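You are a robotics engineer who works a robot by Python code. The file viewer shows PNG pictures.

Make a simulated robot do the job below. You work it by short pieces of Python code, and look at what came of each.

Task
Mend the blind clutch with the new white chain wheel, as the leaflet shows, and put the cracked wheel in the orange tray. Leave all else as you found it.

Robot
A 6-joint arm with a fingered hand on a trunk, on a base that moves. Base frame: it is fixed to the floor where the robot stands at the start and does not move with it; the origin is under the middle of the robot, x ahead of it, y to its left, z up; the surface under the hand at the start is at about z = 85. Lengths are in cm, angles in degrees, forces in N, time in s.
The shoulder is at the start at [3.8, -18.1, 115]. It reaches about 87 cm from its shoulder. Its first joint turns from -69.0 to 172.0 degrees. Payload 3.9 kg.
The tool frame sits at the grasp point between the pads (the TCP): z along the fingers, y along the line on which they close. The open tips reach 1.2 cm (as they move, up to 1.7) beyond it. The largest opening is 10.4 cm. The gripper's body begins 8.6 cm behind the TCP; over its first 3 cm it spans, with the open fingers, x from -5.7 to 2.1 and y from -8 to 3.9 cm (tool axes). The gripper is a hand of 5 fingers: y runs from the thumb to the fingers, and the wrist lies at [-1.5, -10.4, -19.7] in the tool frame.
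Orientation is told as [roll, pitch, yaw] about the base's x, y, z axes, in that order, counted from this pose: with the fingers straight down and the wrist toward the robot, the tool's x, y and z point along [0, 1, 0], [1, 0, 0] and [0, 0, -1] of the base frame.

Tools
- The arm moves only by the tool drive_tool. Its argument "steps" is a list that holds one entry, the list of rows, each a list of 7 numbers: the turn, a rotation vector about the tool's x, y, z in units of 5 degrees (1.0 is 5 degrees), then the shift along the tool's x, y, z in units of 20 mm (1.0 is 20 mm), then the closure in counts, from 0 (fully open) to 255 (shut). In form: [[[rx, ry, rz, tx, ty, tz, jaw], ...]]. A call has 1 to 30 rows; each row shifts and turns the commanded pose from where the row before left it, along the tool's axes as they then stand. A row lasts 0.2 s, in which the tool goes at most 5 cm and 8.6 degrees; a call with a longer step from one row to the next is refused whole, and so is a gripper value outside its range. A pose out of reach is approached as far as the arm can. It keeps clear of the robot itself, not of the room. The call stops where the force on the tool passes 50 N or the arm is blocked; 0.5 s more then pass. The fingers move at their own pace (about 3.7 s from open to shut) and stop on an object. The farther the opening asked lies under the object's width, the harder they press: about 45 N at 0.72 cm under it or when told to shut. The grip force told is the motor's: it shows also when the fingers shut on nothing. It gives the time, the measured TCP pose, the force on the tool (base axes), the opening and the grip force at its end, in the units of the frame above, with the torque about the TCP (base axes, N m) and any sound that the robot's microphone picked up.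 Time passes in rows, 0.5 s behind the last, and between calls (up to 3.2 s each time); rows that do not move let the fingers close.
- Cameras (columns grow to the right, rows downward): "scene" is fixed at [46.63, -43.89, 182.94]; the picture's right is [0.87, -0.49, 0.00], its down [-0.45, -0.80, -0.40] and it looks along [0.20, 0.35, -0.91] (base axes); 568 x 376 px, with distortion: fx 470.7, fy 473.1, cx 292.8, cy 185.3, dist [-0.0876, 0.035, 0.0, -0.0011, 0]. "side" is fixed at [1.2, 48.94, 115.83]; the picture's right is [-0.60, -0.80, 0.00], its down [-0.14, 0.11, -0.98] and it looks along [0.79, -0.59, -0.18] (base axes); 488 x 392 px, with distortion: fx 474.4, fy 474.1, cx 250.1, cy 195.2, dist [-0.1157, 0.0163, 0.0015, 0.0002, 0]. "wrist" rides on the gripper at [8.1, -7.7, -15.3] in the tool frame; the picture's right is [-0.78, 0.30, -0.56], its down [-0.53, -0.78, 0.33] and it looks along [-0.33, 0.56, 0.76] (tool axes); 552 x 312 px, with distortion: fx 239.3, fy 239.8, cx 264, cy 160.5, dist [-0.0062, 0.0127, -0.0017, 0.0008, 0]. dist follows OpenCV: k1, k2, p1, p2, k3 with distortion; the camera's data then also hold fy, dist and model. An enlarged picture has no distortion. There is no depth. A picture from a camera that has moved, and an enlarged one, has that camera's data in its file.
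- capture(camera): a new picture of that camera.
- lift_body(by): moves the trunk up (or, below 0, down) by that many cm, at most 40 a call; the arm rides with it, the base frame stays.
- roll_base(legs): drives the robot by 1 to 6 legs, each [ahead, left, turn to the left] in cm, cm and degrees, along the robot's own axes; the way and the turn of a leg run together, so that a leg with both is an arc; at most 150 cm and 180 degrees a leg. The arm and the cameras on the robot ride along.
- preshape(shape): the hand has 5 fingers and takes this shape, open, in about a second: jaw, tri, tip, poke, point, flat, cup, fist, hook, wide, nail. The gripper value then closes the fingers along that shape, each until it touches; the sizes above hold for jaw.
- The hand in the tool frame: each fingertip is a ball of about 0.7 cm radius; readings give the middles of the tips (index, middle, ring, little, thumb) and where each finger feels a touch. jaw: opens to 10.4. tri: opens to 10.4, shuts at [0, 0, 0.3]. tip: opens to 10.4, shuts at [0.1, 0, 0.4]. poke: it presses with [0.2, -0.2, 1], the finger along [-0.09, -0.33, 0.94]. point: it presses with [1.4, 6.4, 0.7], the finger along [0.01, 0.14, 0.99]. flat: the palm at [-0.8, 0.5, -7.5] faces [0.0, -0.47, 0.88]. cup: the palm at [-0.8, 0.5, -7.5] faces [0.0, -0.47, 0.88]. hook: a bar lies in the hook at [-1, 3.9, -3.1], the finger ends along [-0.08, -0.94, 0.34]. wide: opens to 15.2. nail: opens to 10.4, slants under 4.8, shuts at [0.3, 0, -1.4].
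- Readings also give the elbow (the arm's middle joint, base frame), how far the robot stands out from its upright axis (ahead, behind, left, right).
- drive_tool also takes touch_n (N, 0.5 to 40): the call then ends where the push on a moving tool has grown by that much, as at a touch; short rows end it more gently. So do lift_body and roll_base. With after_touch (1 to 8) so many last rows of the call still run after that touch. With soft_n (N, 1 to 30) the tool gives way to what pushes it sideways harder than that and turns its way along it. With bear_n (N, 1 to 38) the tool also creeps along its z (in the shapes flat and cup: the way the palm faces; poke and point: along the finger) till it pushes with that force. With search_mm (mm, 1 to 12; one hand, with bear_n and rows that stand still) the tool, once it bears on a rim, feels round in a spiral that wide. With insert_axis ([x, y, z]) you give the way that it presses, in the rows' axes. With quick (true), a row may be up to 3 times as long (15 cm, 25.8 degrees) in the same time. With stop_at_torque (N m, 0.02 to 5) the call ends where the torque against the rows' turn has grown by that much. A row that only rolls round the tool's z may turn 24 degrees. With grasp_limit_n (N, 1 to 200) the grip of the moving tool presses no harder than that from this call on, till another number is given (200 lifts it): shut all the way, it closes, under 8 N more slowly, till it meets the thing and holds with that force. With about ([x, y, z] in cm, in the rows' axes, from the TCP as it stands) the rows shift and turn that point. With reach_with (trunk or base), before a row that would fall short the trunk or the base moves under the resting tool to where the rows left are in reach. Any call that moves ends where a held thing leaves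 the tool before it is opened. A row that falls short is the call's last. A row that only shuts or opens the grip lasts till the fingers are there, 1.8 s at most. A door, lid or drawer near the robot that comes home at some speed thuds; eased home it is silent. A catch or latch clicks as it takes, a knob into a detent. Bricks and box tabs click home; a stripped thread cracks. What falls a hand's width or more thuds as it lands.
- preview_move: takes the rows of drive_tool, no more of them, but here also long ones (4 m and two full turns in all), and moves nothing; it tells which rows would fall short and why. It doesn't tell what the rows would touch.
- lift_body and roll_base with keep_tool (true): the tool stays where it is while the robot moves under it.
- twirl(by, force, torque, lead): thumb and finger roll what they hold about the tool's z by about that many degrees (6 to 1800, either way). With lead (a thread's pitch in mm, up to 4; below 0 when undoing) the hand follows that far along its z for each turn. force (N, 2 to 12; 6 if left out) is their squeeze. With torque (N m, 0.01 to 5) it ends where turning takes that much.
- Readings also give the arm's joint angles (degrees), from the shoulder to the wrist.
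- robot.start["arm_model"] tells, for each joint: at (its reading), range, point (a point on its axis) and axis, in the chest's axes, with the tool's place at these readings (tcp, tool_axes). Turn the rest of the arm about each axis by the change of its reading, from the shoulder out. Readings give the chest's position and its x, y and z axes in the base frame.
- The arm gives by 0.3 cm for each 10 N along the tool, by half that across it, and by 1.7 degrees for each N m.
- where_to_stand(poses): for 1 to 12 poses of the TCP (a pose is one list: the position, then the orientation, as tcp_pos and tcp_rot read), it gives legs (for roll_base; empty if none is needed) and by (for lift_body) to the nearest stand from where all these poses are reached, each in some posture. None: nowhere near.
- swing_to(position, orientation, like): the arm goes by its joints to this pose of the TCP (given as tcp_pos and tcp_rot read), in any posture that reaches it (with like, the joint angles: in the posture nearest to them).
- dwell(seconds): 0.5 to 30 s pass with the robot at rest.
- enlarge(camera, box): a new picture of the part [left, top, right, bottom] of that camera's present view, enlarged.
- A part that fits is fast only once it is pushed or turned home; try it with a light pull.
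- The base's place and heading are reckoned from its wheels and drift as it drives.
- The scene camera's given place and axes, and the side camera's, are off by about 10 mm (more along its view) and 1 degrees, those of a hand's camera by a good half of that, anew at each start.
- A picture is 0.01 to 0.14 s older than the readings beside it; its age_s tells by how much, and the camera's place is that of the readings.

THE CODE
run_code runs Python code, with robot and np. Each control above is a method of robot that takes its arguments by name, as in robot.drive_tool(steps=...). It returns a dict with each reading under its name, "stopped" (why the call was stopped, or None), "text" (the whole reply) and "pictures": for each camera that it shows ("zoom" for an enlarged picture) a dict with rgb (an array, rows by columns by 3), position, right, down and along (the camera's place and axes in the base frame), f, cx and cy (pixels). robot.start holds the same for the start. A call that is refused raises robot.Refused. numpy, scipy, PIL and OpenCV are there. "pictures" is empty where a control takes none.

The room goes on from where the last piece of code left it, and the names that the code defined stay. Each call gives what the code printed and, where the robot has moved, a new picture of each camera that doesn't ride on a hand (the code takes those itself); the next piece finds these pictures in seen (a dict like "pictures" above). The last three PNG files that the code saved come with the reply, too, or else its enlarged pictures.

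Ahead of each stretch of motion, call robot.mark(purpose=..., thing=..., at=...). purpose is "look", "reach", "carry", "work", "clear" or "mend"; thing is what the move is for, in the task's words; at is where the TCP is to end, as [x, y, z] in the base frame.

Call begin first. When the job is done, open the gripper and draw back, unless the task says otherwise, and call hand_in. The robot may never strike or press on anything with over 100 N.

Request:
begin()

```text
The code runs in /workdir/runs/start0.
clock: 0.0
tcp_pos: [60.72, 7.06, 117.5]
tcp_rot: [0.2, 0.2, 0.0]
ft_force: [0.4, -0.1, 0.1]
moment: [-0.01, 0.01, 0.01]
width: 10.36
gripper_force: 0.1
shape: jaw
fingertips: [[0.53, 5.85, 0.27], [-1.11, 5.86, 0.36], [-2.82, 5.82, -0.02], [-4.25, 5.67, -1.82], [0.07, -5.9, 0.11]]
joint angles: [85.8, -22.6, 0.0, 71.6, 161.8, 115.5, -172.3]
elbow: [34.28, -5.47, 112.56]
trunk travel left (down, up): [-25.8, 19.9]
robot x, y, heading: [-0.36, -0.03, 0.2]
stands out: [68.3, 28.4, 28.4, 28.4]
chest position: [0.14, -0.15, 115.33]
chest axes: [[0.9943, 0.0001, -0.107], [0.0, 1.0, 0.0007], [0.107, -0.0007, 0.9943]]
at 0 s; pictures: scene, side
```

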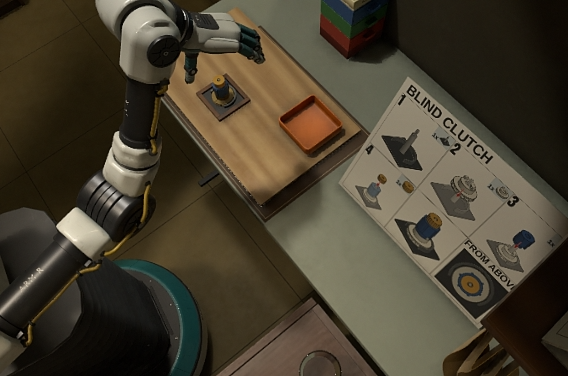

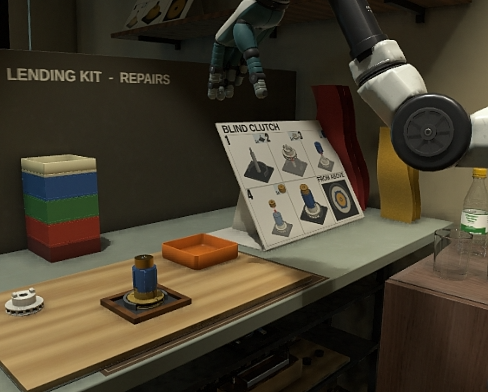

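```python
from PIL import Image
import cv2
def save(p,name): Image.fromarray(p['rgb']).save(name)
print(robot.start.keys())
r=robot.enlarge(camera='scene',box=[335,70,568,330]); z=r['pictures']['zoom']; print(z['rgb'].shape, {k:v for k,v in z.items() if k!='rgb'}); save(z,'a.png')
r=robot.enlarge(camera='side',box=[210,110,370,255]); save(r['pictures']['zoom'],'b.png')
r=robot.enlarge(camera='side',box=[95,240,200,330]); save(r['pictures']['zoom'],'c.png')
print(robot.start['arm_model'])
```

```text
dict_keys(['stopped', 'text', 'clock', 'tcp_pos', 'tcp_rot', 'ft_force', 'moment', 'width', 'gripper_force', 'shape', 'fingertips', 'joint angles', 'elbow', 'trunk travel left (down, up)', 'robot x, y, heading', 'stands out', 'chest position', 'chest axes', 'pictures', 'arm_model'])
(377, 568, 3) {'position': array([ 46.63, -43.89, 182.94]), 'right': array([ 0.8693, -0.4943,  0.    ]), 'down': array([-0.4521, -0.7952, -0.4041]), 'along': array([ 0.1997,  0.3513, -0.9147]), 'f': 662.1, 'cx': 138.9, 'cy': 166.6, 'age_s': 0.093}
{'at': [85.82, -22.62, 0.0, 71.58, 161.78, 115.46, -172.25], 'range': [[-66.0, 170.0], [-23.0, 147.0], [0.0, 0.0], [2.0, 144.0], [-164.0, 164.0], [-115.0, 115.0], [-172.0, 172.0]], 'point': [[3.7, -11.08, 0.09], [3.7, -18.05, 0.1], [12.85, -14.23, -0.55], [34.39, -5.33, 0.92], [40.4, -3.05, 8.77], [47.17, 5.58, 27.27], [50.94, 5.58, 23.26]], 'axis': [[-0.0001, -1.0, 0.0007], [-0.0705, -0.0007, -0.9975], [0.0, 0.0, 0.0], [0.3835, -0.9231, -0.0265], [0.3578, 0.1221, 0.9258], [-0.0981, 0.9908, -0.0928], [0.6846, -0.0005, -0.729]], 'slides': [False, False, False, False, False, False, False], 'tcp': [59.68, 7.07, 8.79], 'tool_axes': [[0.0002, 1.0, -0.0005], [0.9941, -0.0001, 0.108], [0.108, -0.0005, -0.9941]]}
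at 0 s; pictures: a.png, b.png, c.png
```

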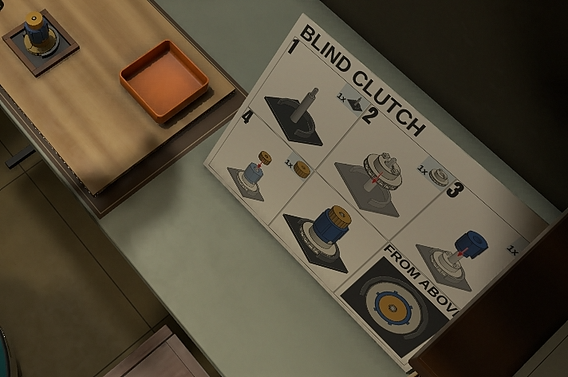

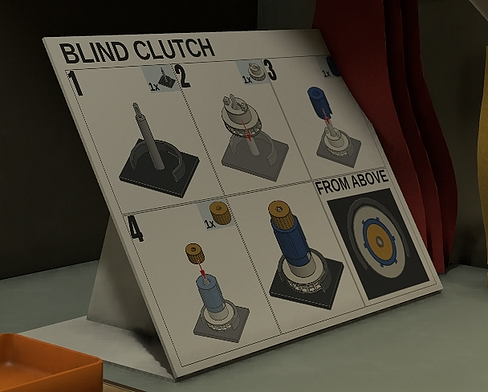

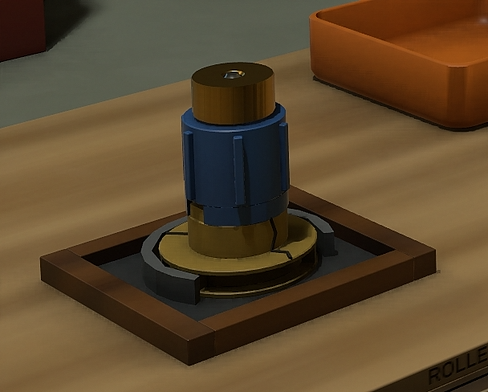

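```python
def zoom(cam,box,name=None,scale=2):
    r=robot.enlarge(camera=cam,box=box); z=r['pictures']['zoom']
    if name:
        im=Image.fromarray(z['rgb']); im=im.resize((im.width*scale,im.height*scale),Image.LANCZOS); im.save(name)
    return z
z1=zoom('scene',[370,115,460,175],'a.png')
z2=zoom('scene',[420,165,510,225],'b.png')
z3=zoom('scene',[473,220,563,280],'c.png')
```

```text
at 0 s; pictures: a.png, b.png, c.png
```

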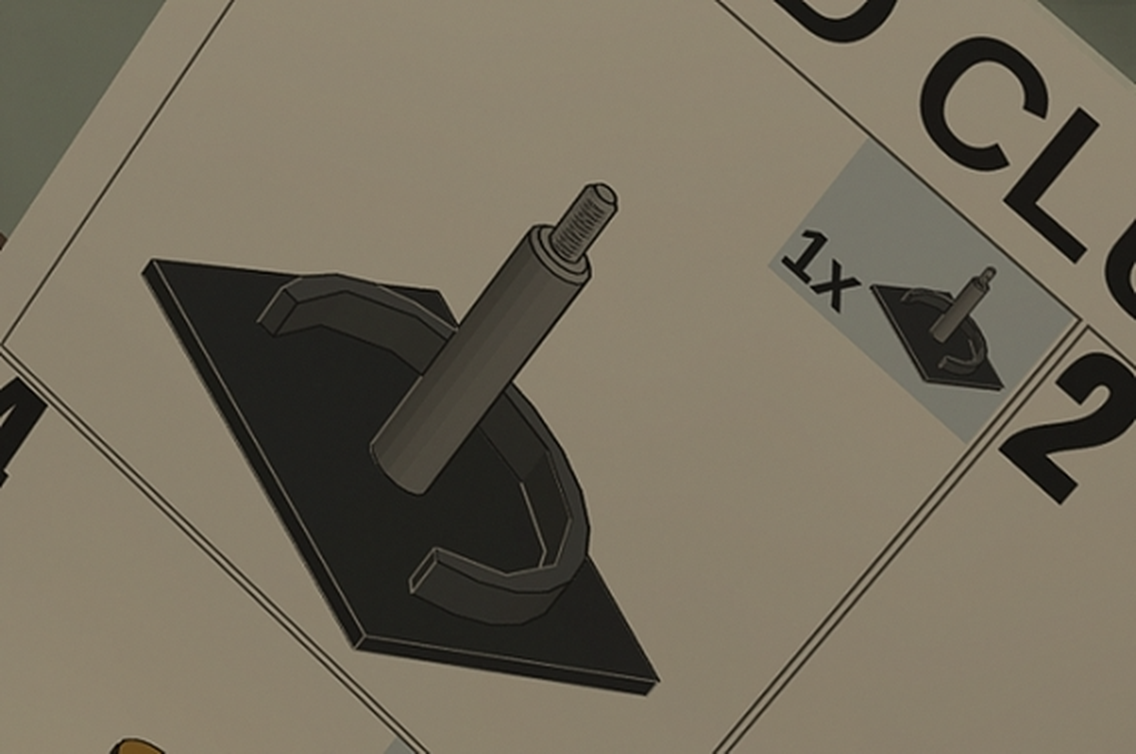

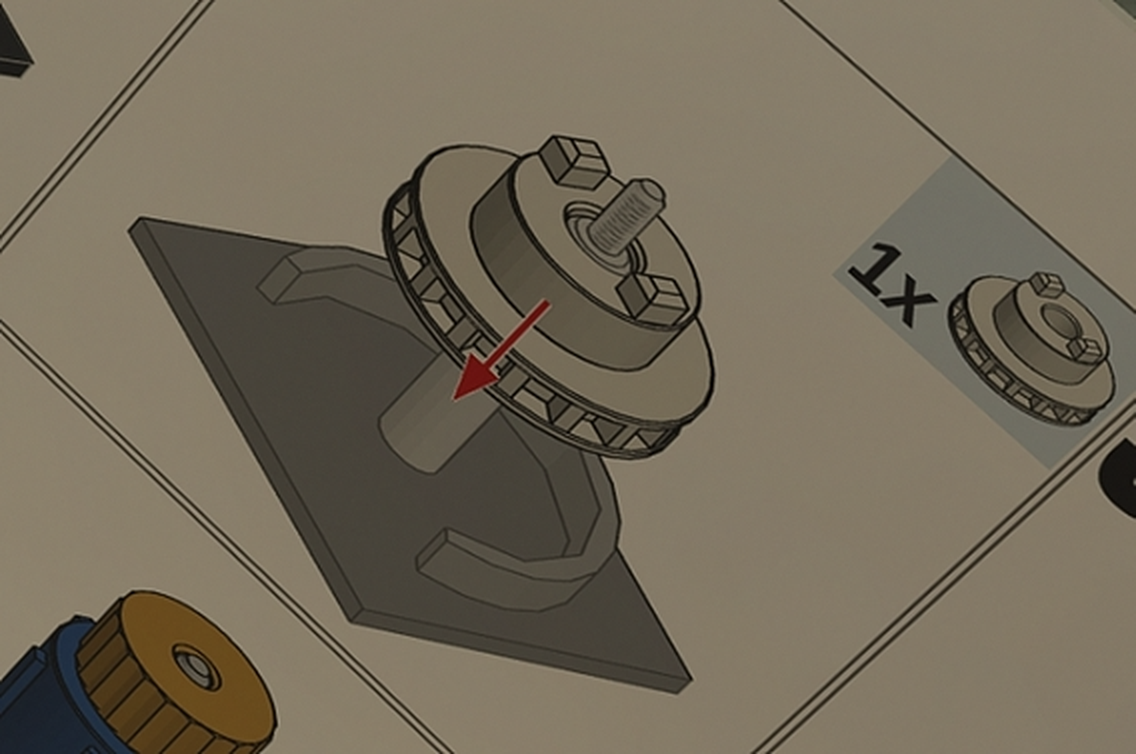

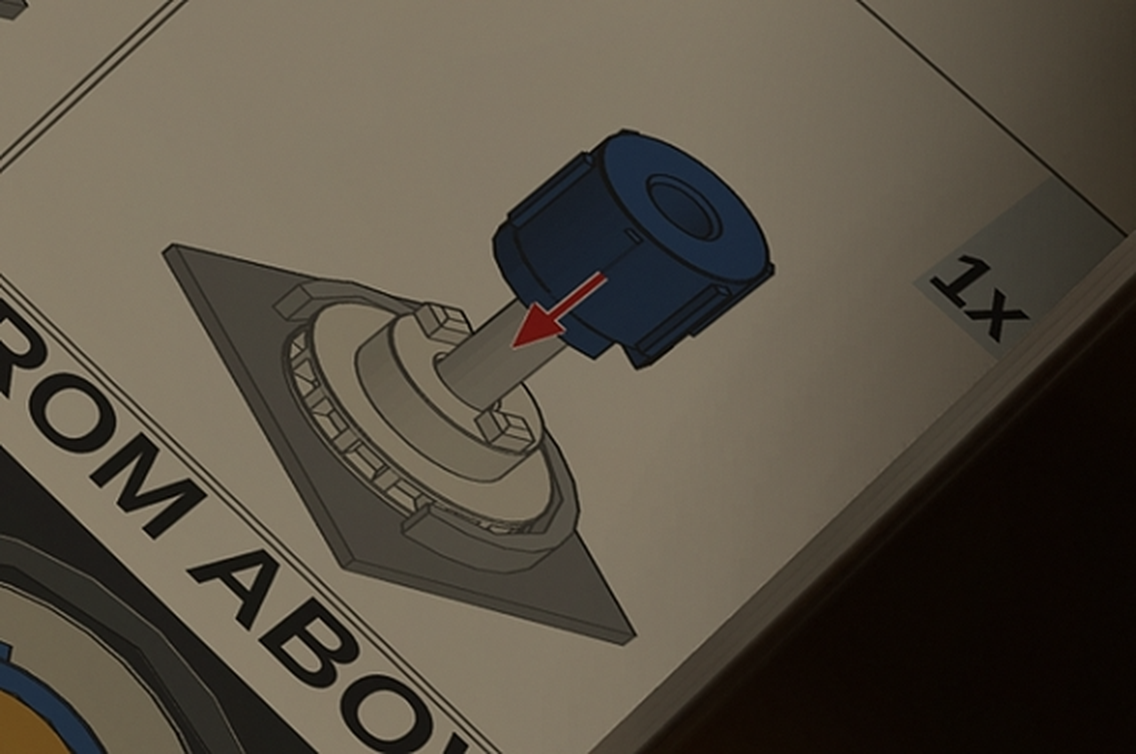

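```python
z1=zoom('scene',[340,155,430,215],'a.png')
z2=zoom('scene',[375,203,465,263],'b.png')
z3=zoom('scene',[425,250,525,320],'c.png')
```

```text
at 0 s; pictures: a.png, b.png, c.png
```

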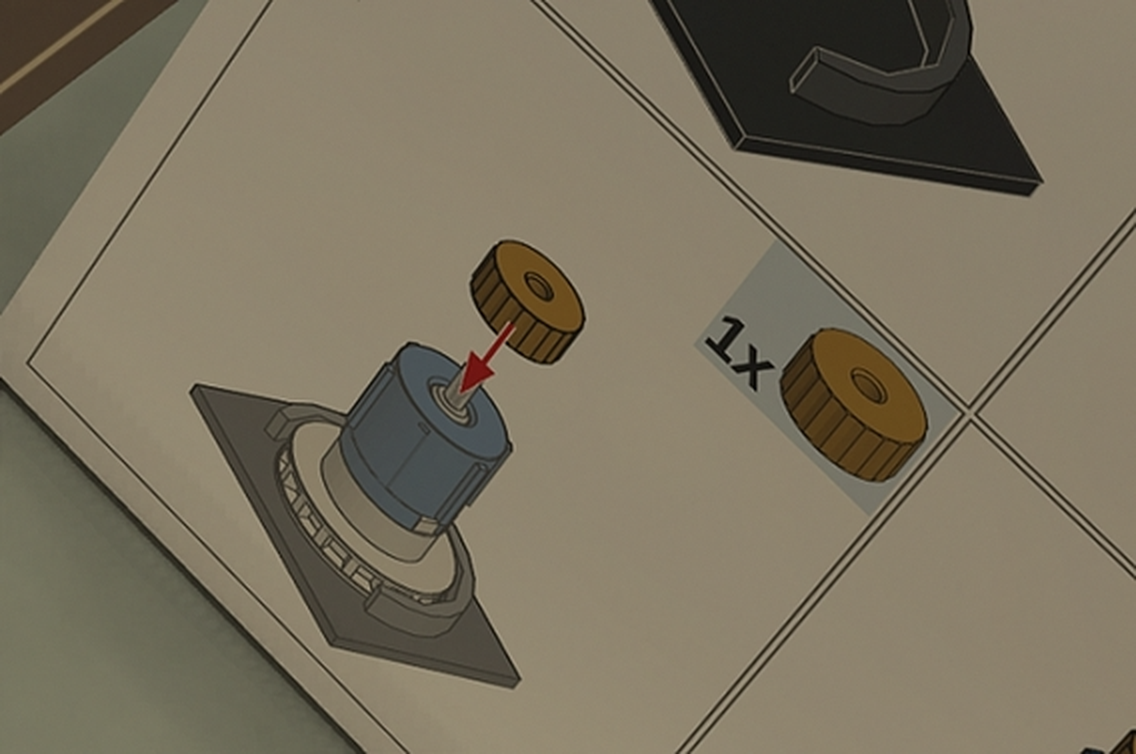

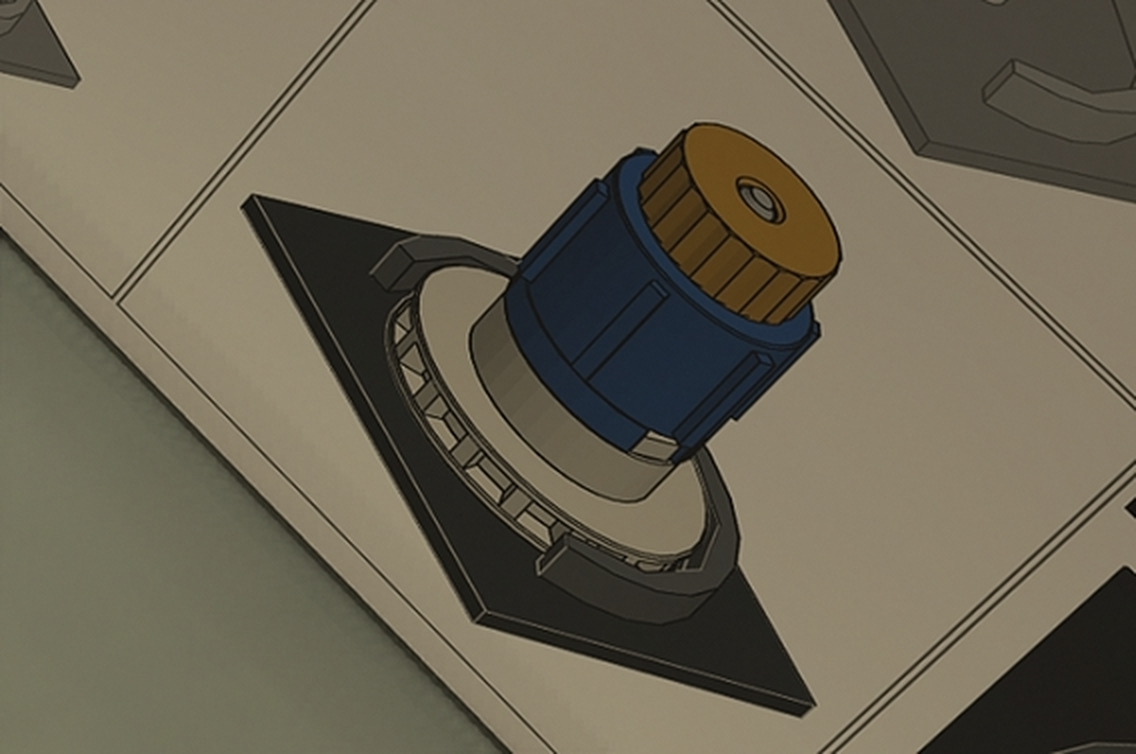

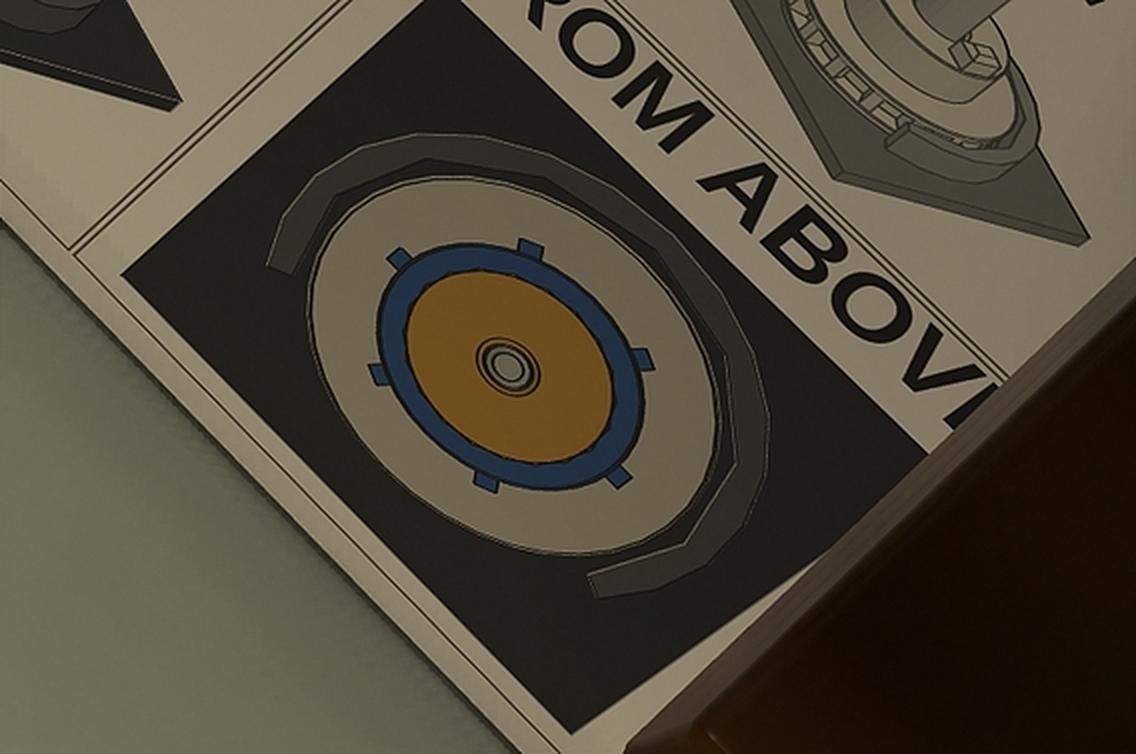

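```python
zs_clutch=zoom('scene',[180,65,270,125],'a.png')
zd_wheel=zoom('side',[0,270,70,330],'b.png')
w=robot.capture(camera='wrist')['pictures']['wrist']; Image.fromarray(w['rgb']).resize((1104,624),Image.LANCZOS).save('c.png')
print({k:v for k,v in w.items() if k!='rgb'})
```

```text
{'position': array([ 53.03,  14.91, 132.64]), 'right': array([ 0.2964, -0.7763,  0.5563]), 'down': array([-0.777 , -0.5347, -0.3321]), 'along': array([ 0.5553, -0.3339, -0.7617]), 'f': 239.3, 'cx': 264.0, 'cy': 160.5, 'fy': 239.8, 'dist': array([-0.0062,  0.0127, -0.0017,  0.0008,  0.    ]), 'model': 'radial', 'age_s': 0.014}
at 0 s; pictures: a.png, b.png, c.png
```

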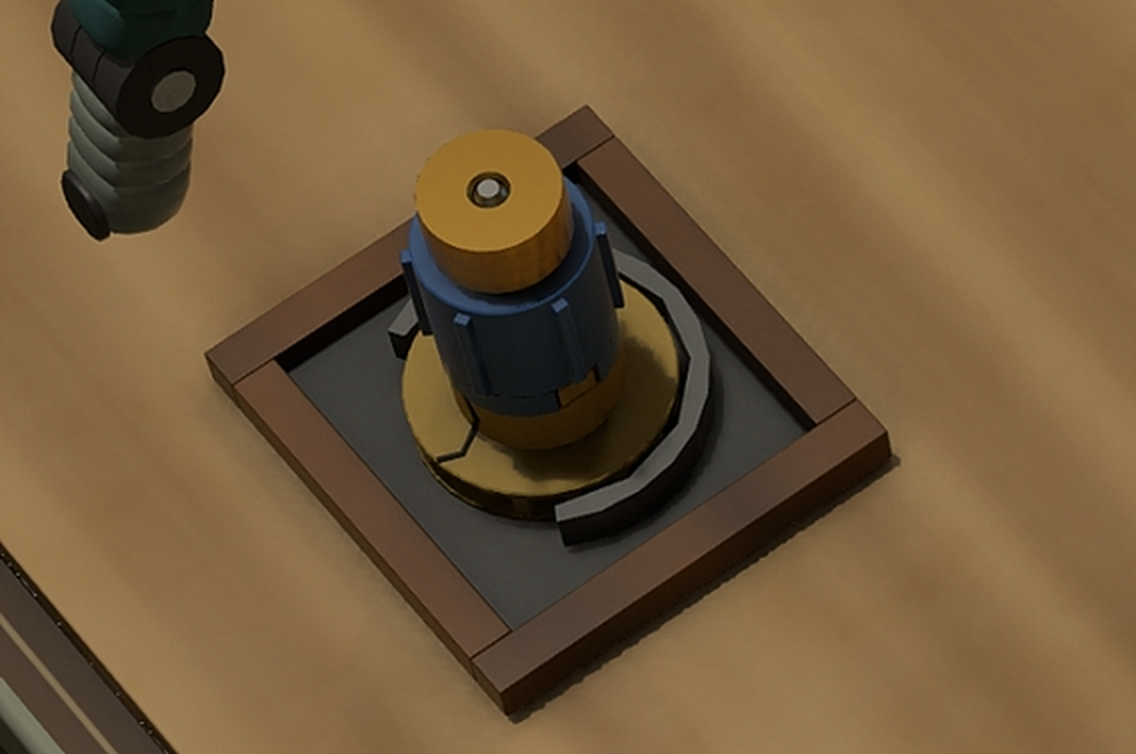

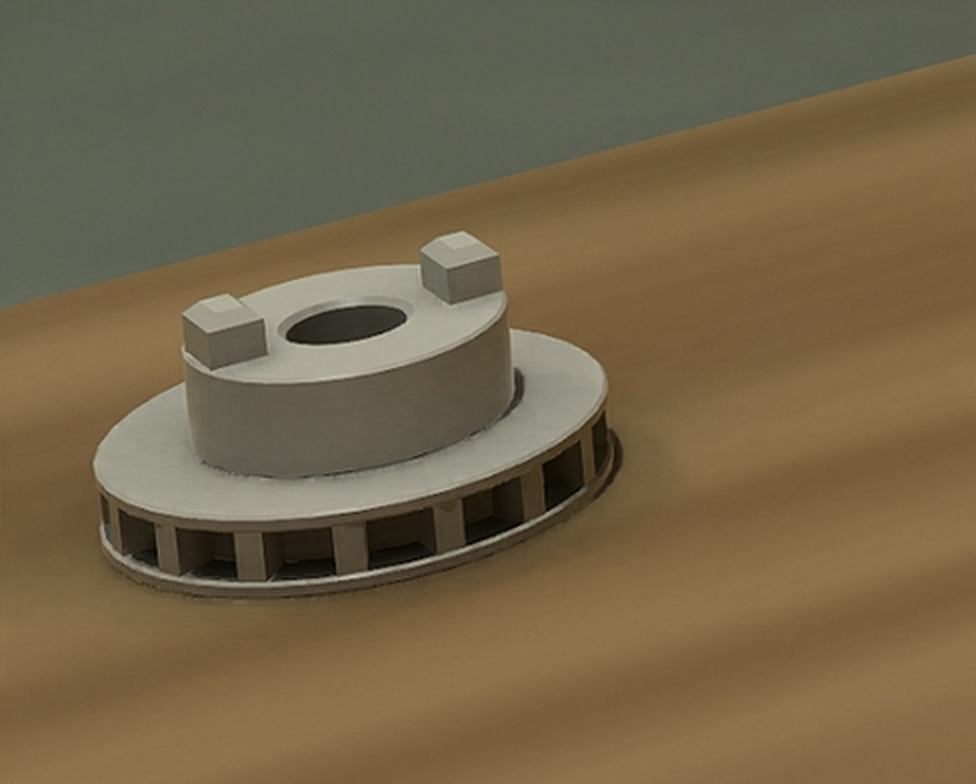

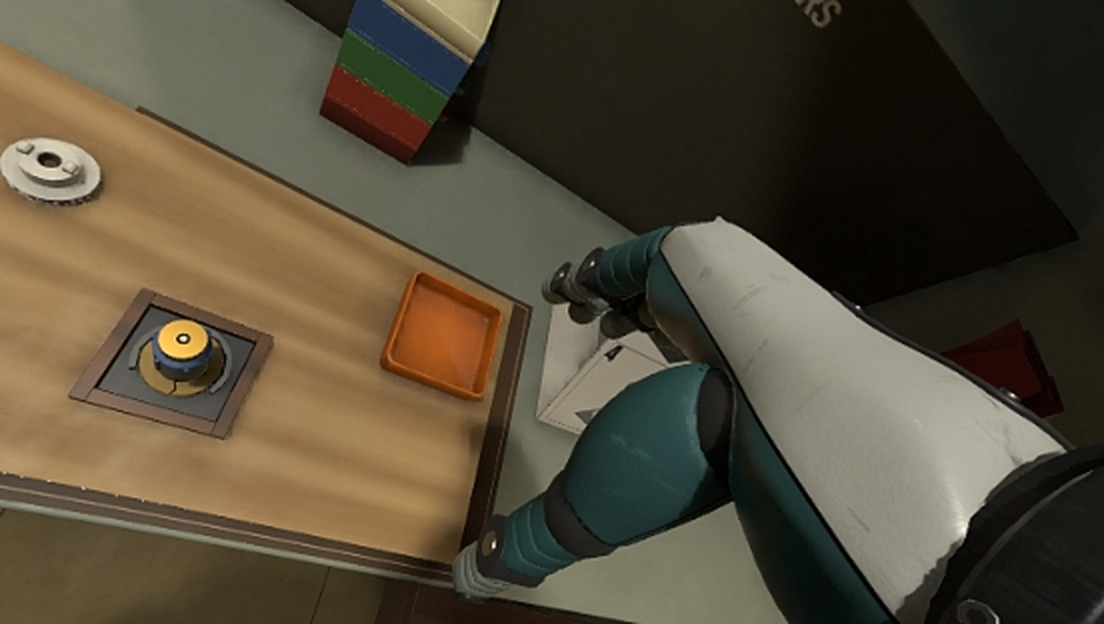

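```python
zw_clutch=zoom('wrist',[25,135,150,225],'a.png')
zw_wheel=zoom('wrist',[0,55,90,115],'b.png')
zd_clutch=zoom('side',[105,247,190,315],'c.png')
for z in (zs_clutch,zd_wheel,zw_clutch,zw_wheel,zd_clutch): print(z['rgb'].shape,{k:v for k,v in z.items() if k!='rgb'})
```

```text
(377, 568, 3) {'position': array([ 46.63, -43.89, 182.94]), 'right': array([ 0.8693, -0.4943,  0.    ]), 'down': array([-0.4521, -0.7952, -0.4041]), 'along': array([ 0.1997,  0.3513, -0.9147]), 'f': 2914.2, 'cx': 706.9, 'cy': 748.2, 'age_s': 0.093}
(392, 488, 3) {'position': array([  1.2 ,  48.94, 115.83]), 'right': array([-0.6002, -0.7999,  0.    ]), 'down': array([-0.1447,  0.1086, -0.9835]), 'along': array([ 0.7866, -0.5903, -0.181 ]), 'f': 2888.8, 'cx': 1598.1, 'cy': -463.9, 'age_s': 0.058}
(315, 552, 3) {'position': array([ 53.03,  14.91, 132.64]), 'right': array([ 0.2964, -0.7763,  0.5563]), 'down': array([-0.777 , -0.5347, -0.3321]), 'along': array([ 0.5553, -0.3339, -0.7617]), 'f': 835.5, 'cx': 890.9, 'cy': 88.6, 'age_s': 0.014}
(315, 552, 3) {'position': array([ 53.03,  14.91, 132.64]), 'right': array([ 0.2964, -0.7763,  0.5563]), 'down': array([-0.777 , -0.5347, -0.3321]), 'along': array([ 0.5553, -0.3339, -0.7617]), 'f': 1248.7, 'cx': 1411.3, 'cy': 546.4, 'age_s': 0.014}
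(392, 488, 3) {'position': array([  1.2 ,  48.94, 115.83]), 'right': array([-0.6002, -0.7999,  0.    ]), 'down': array([-0.1447,  0.1086, -0.9835]), 'along': array([ 0.7866, -0.5903, -0.181 ]), 'f': 2649.2, 'cx': 824.8, 'cy': -289.8, 'age_s': 0.058}
at 0 s; pictures: a.png, b.png, c.png
```

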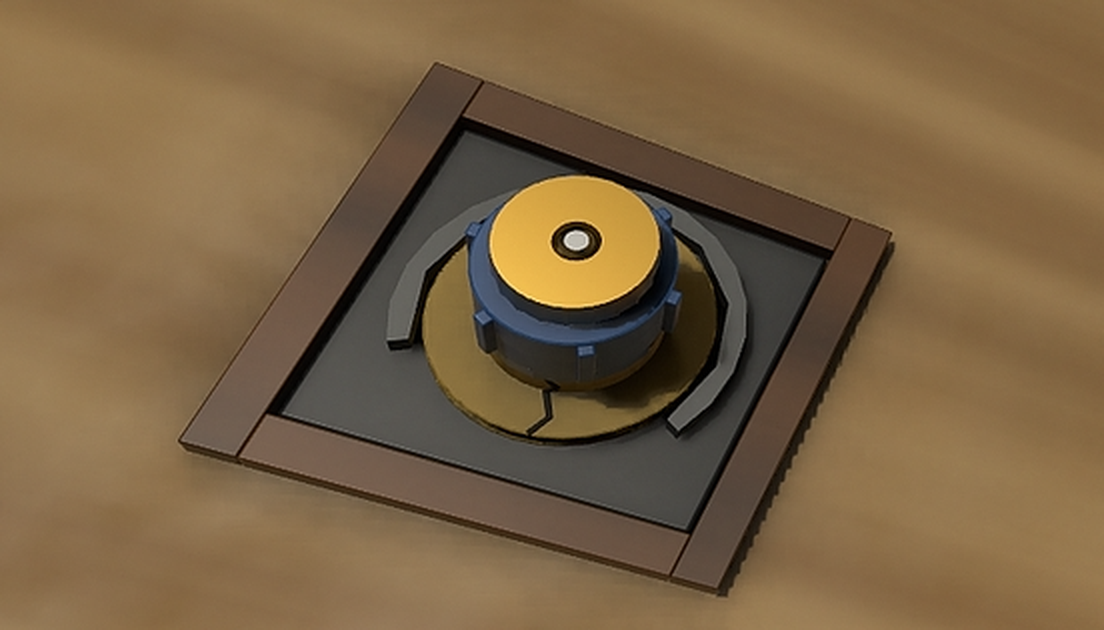

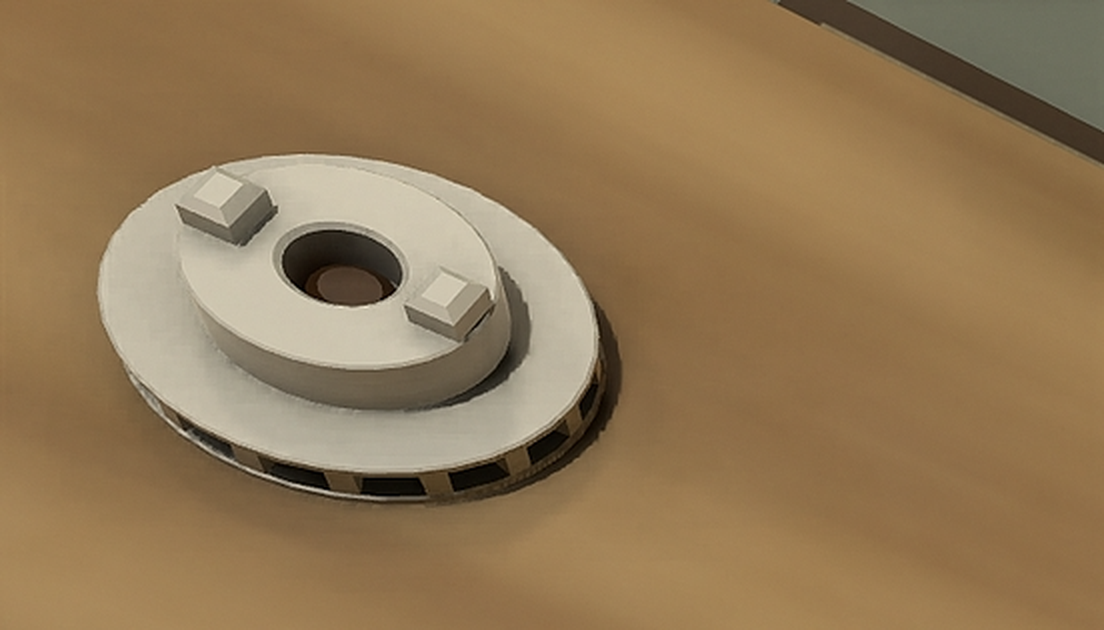

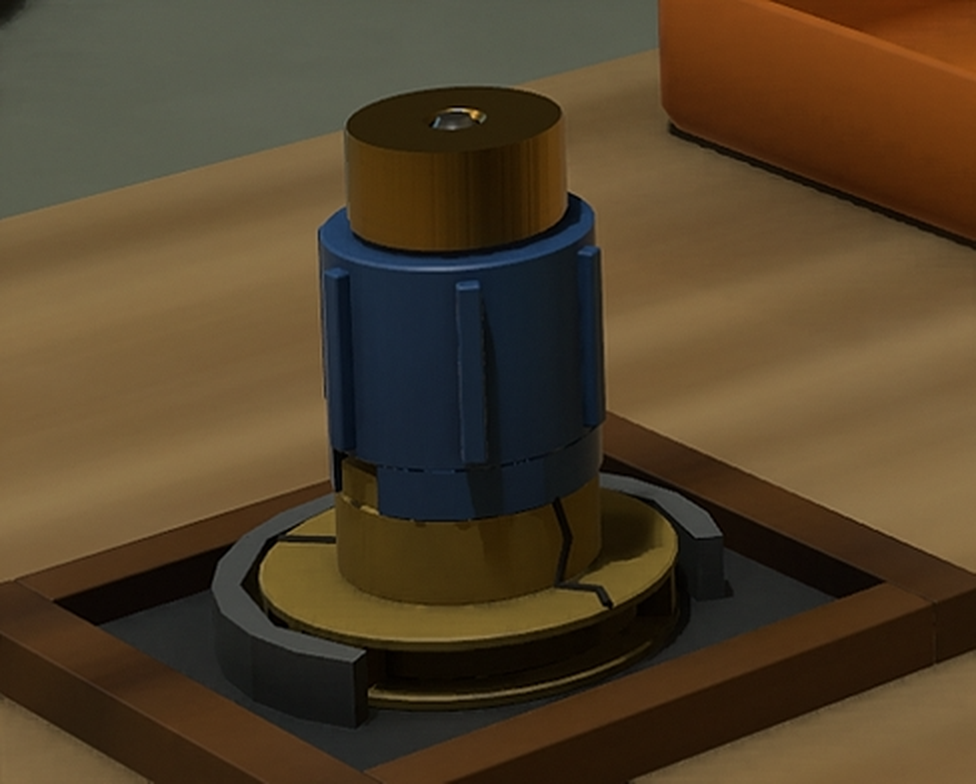

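```python
from scipy.spatial.transform import Rotation as Rot
from scipy.optimize import least_squares
np.set_printoptions(precision=3,suppress=True,linewidth=150)
def ray(z,u,v,s=2):
    u=(u+0.5)/s-0.5; v=(v+0.5)/s-0.5
    d=z['right']*(u-z['cx'])/z['f']+z['down']*(v-z['cy'])/z.get('fy',z['f'])+z['along']
    return np.array(z['position'],float),d/np.linalg.norm(d)
def tri(rays):
    A=np.zeros((3,3));b=np.zeros(3)
    for o,d in rays:
        M=np.eye(3)-np.outer(d,d);A+=M;b+=M@o
    p=np.linalg.solve(A,b)
    return p,[round(float(np.linalg.norm(np.cross(p-o,d))),2) for o,d in rays]
def onz(r,z):
    o,d=r; return o+d*(z-o[2])/d[2]
print('nut top',tri([ray(zs_clutch,488,189),ray(zw_clutch,576,240),ray(zd_clutch,457,119)]))
print('wheel hub top',tri([ray(zw_wheel,341,264),ray(zd_wheel,346,321)]))
zd_nest=zoom('side',[95,250,200,330],'a.png')
zd_tray=zoom('side',[155,215,250,285],'b.png')
zs_tray=zoom('scene',[265,90,375,163],'c.png')
```

```text
nut top (array([63.703, 21.575, 94.275]), [0.46, 0.47, 0.07])
wheel hub top (array([71.798, 37.236, 89.295]), [0.17, 0.17])
at 0 s; pictures: a.png, b.png, c.png
```

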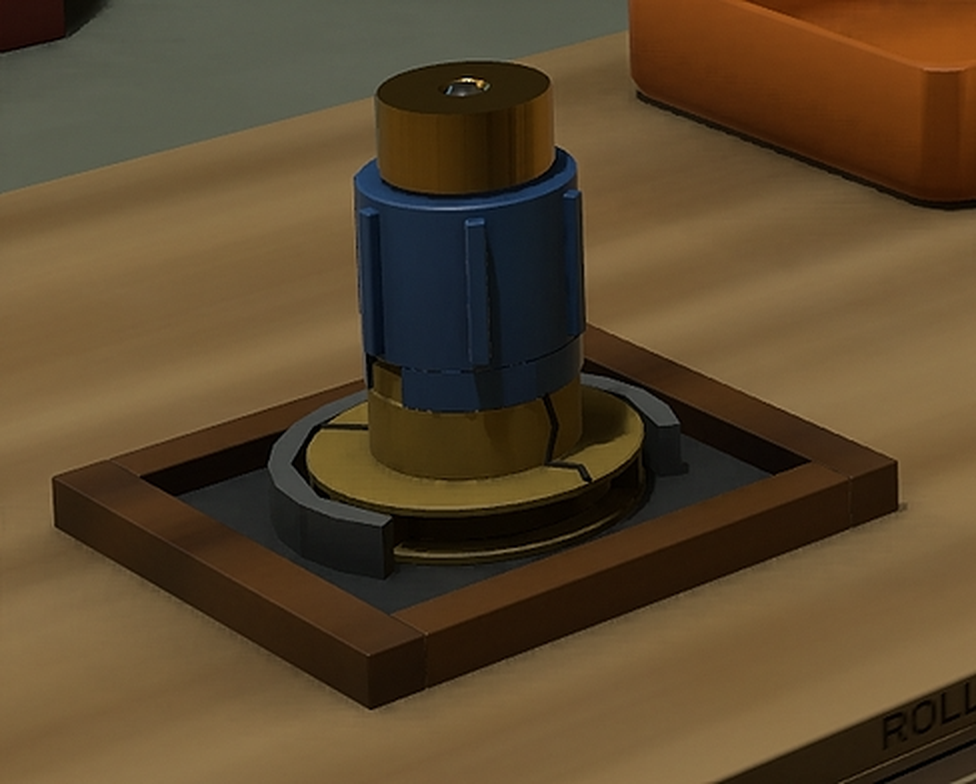

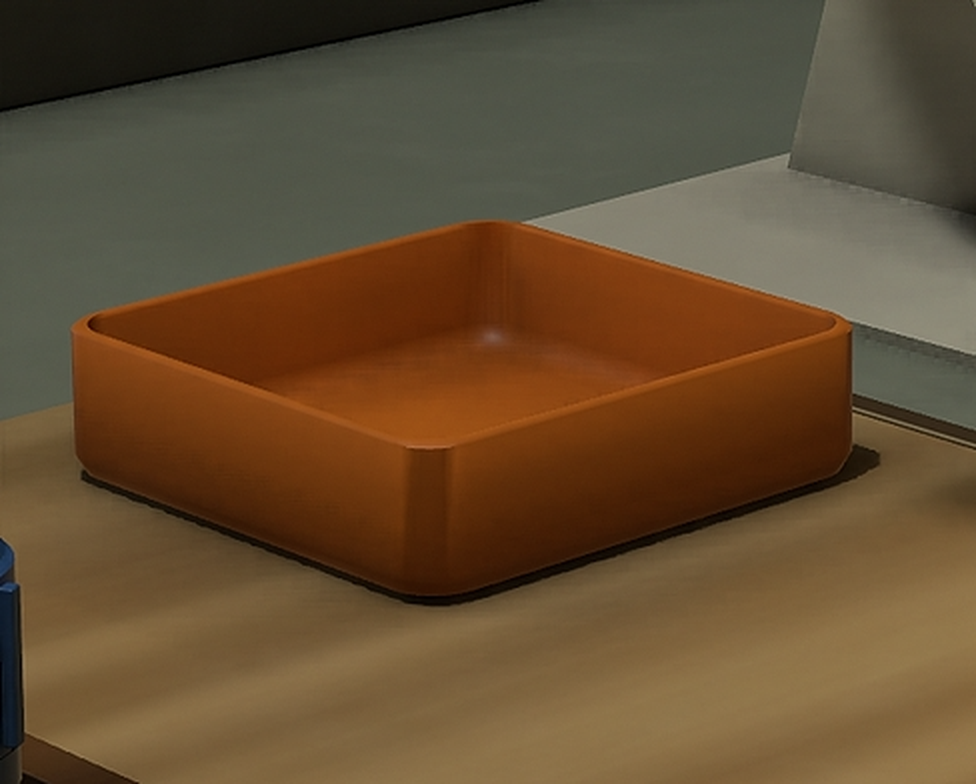

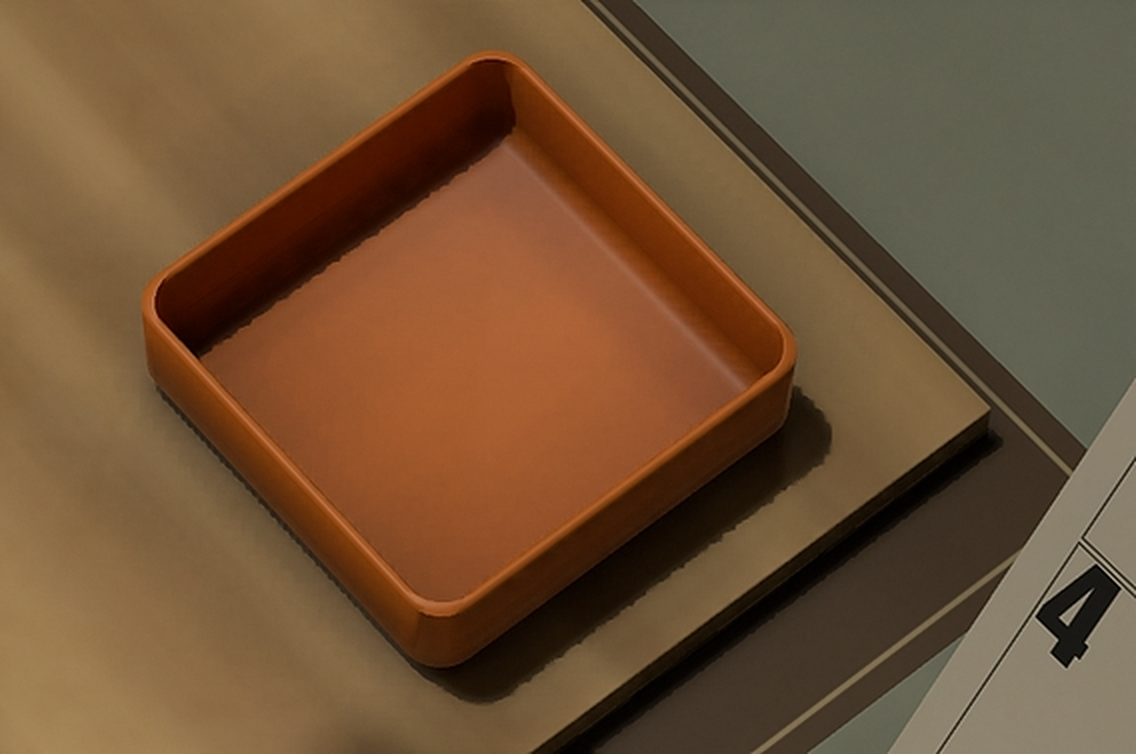

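```python
zd_hand=zoom('side',[190,20,290,110],'a.png')
zs_hand=zoom('scene',[165,15,275,90],'b.png')
zw_tray=zoom('wrist',[170,125,300,205],'c.png')
```

```text
at 0 s; pictures: a.png, b.png, c.png
```

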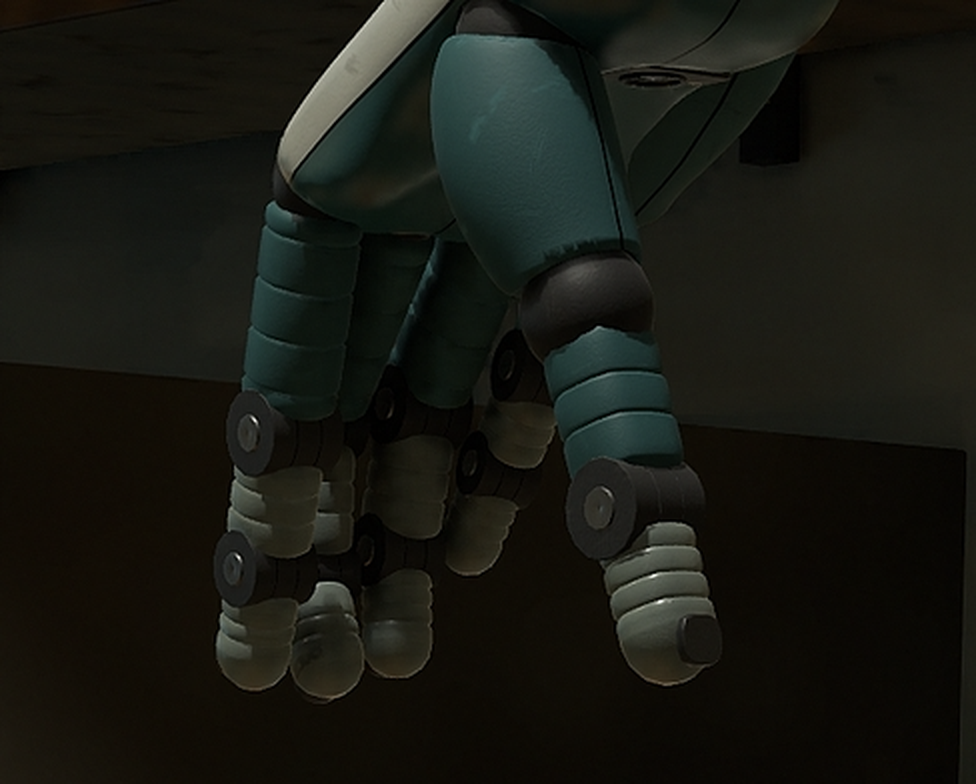

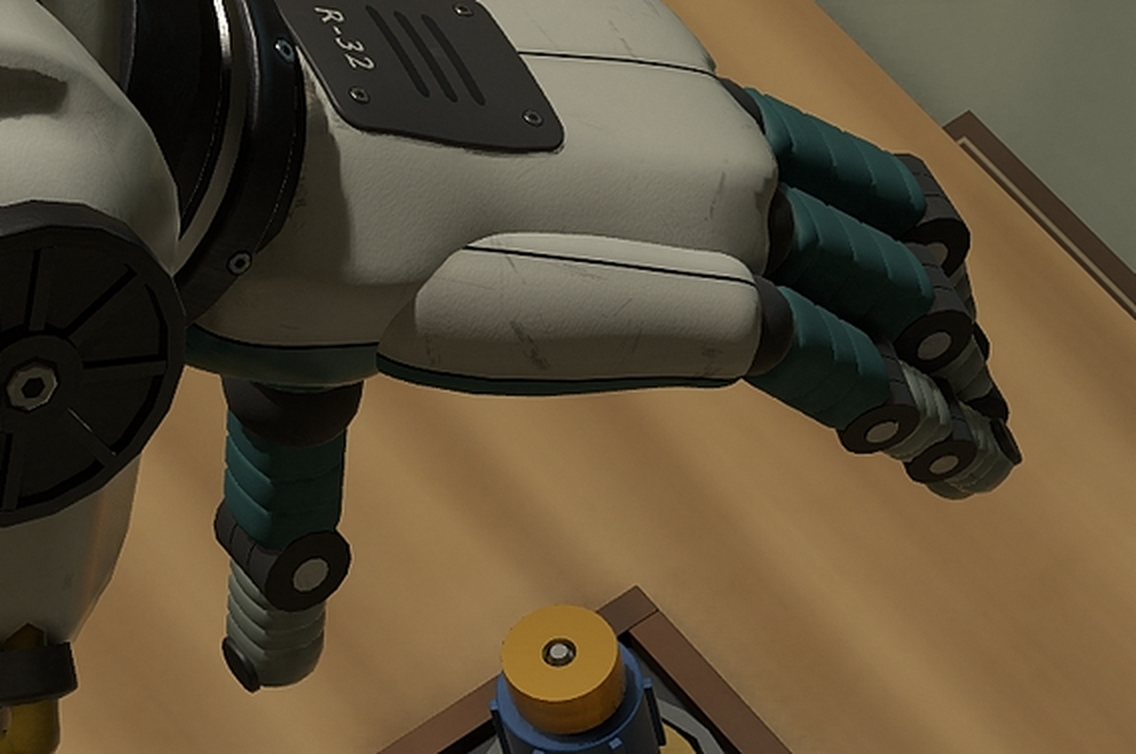

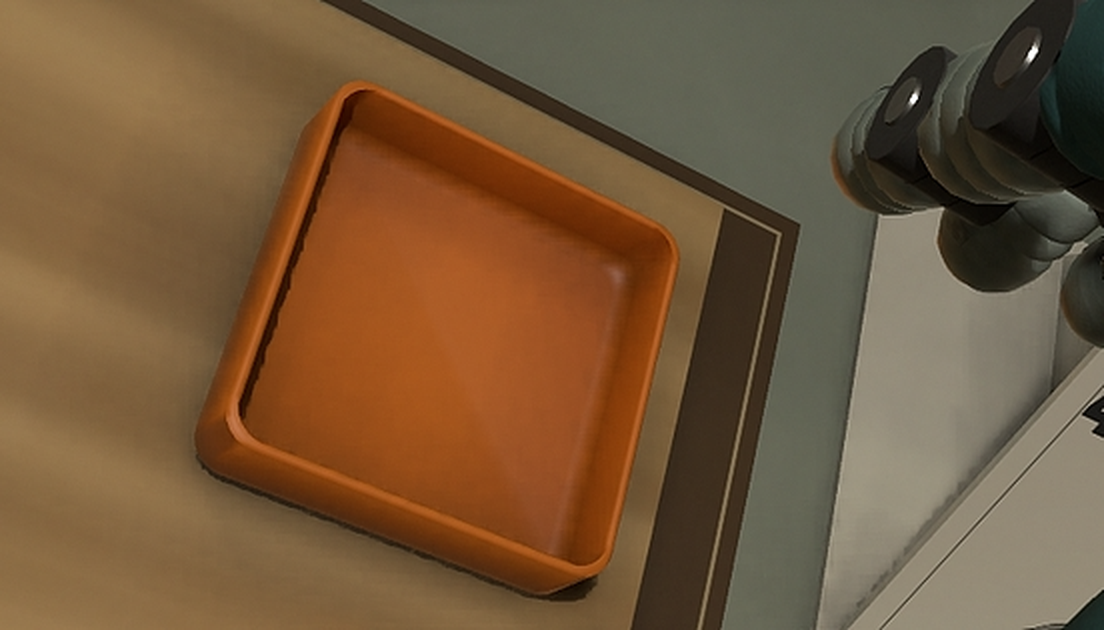

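```python
R0=np.array([[0,1,0],[1,0,0],[0,0,-1.]]).T
def Rtool(rpy): return Rot.from_euler('xyz',rpy,degrees=True).as_matrix()@R0
def rpy_of(R): return Rot.from_matrix(R@R0.T).as_euler('xyz',degrees=True)
def camname(z):
    p=np.array(z['position'])
    if np.linalg.norm(p-[46.63,-43.89,182.94])<0.1: return 'scene'
    if np.linalg.norm(p-[1.2,48.94,115.83])<0.1: return 'side'
    return 'wrist'
CAL={k:np.zeros(6) for k in ('scene','side','wrist')}
def campose(z,cal=None):
    c=(cal or CAL)[z.get('cam') or camname(z)]
    Rc=np.array([z['right'],z['down'],z['along']]).T
    U,_,Vt=np.linalg.svd(Rc); Rc=U@Vt
    return np.array(z['position'])+Rc@c[:3], Rc@Rot.from_rotvec(np.radians(c[3:6])).as_matrix()
def proj(z,P,s=2,cal=None):
    o,Rc=campose(z,cal); q=(np.asarray(P,float)-o)@Rc
    u=q[...,0]/q[...,2]*z['f']+z['cx']; v=q[...,1]/q[...,2]*z.get('fy',z['f'])+z['cy']
    return np.stack([(u+0.5)*s-0.5,(v+0.5)*s-0.5],-1)
def ray(z,u,v,s=2):
    o,Rc=campose(z)
    u=(u+0.5)/s-0.5; v=(v+0.5)/s-0.5
    d=Rc@np.array([(u-z['cx'])/z['f'],(v-z['cy'])/z.get('fy',z['f']),1])
    return o,d/np.linalg.norm(d)
def tips(r): return np.array(r['tcp_pos'])+np.array(r['fingertips'])@Rtool(r['tcp_rot']).T
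T0=tips(robot.start); print(T0)
for z in (zd_hand,zs_hand,zw_tray): print(proj(z,T0))
zw_thumb=zoom('wrist',[205,255,305,312],'a.png'); print(proj(zw_thumb,T0))
zw_box=zoom('wrist',[140,0,290,90],'b.png')
zs_box=zoom('scene',[300,0,410,73],'c.png')
```

```text
[[ 66.569   7.591 117.211]
 [ 66.579   5.951 117.116]
 [ 66.54    4.24  117.49 ]
 [ 66.396   2.804 119.285]
 [ 54.82    7.13  117.411]]
[[249.891 695.879]
 [322.083 701.909]
 [396.678 683.135]
 [460.825 590.156]
 [650.274 673.712]]
[[835.324 374.569]
 [878.704 442.084]
 [920.116 497.336]
 [944.128 492.681]
 [242.391 654.035]]
[[ 877.412  150.573]
 [ 977.701  230.081]
 [1102.382  298.998]
 [1296.923  324.535]
 [ 545.356 1248.761]]
[[  787.152 -1218.792]
 [  927.366 -1107.633]
 [ 1101.681 -1011.281]
 [ 1373.666  -975.578]
 [  322.91    316.571]]
at 0 s; pictures: a.png, b.png, c.png
```

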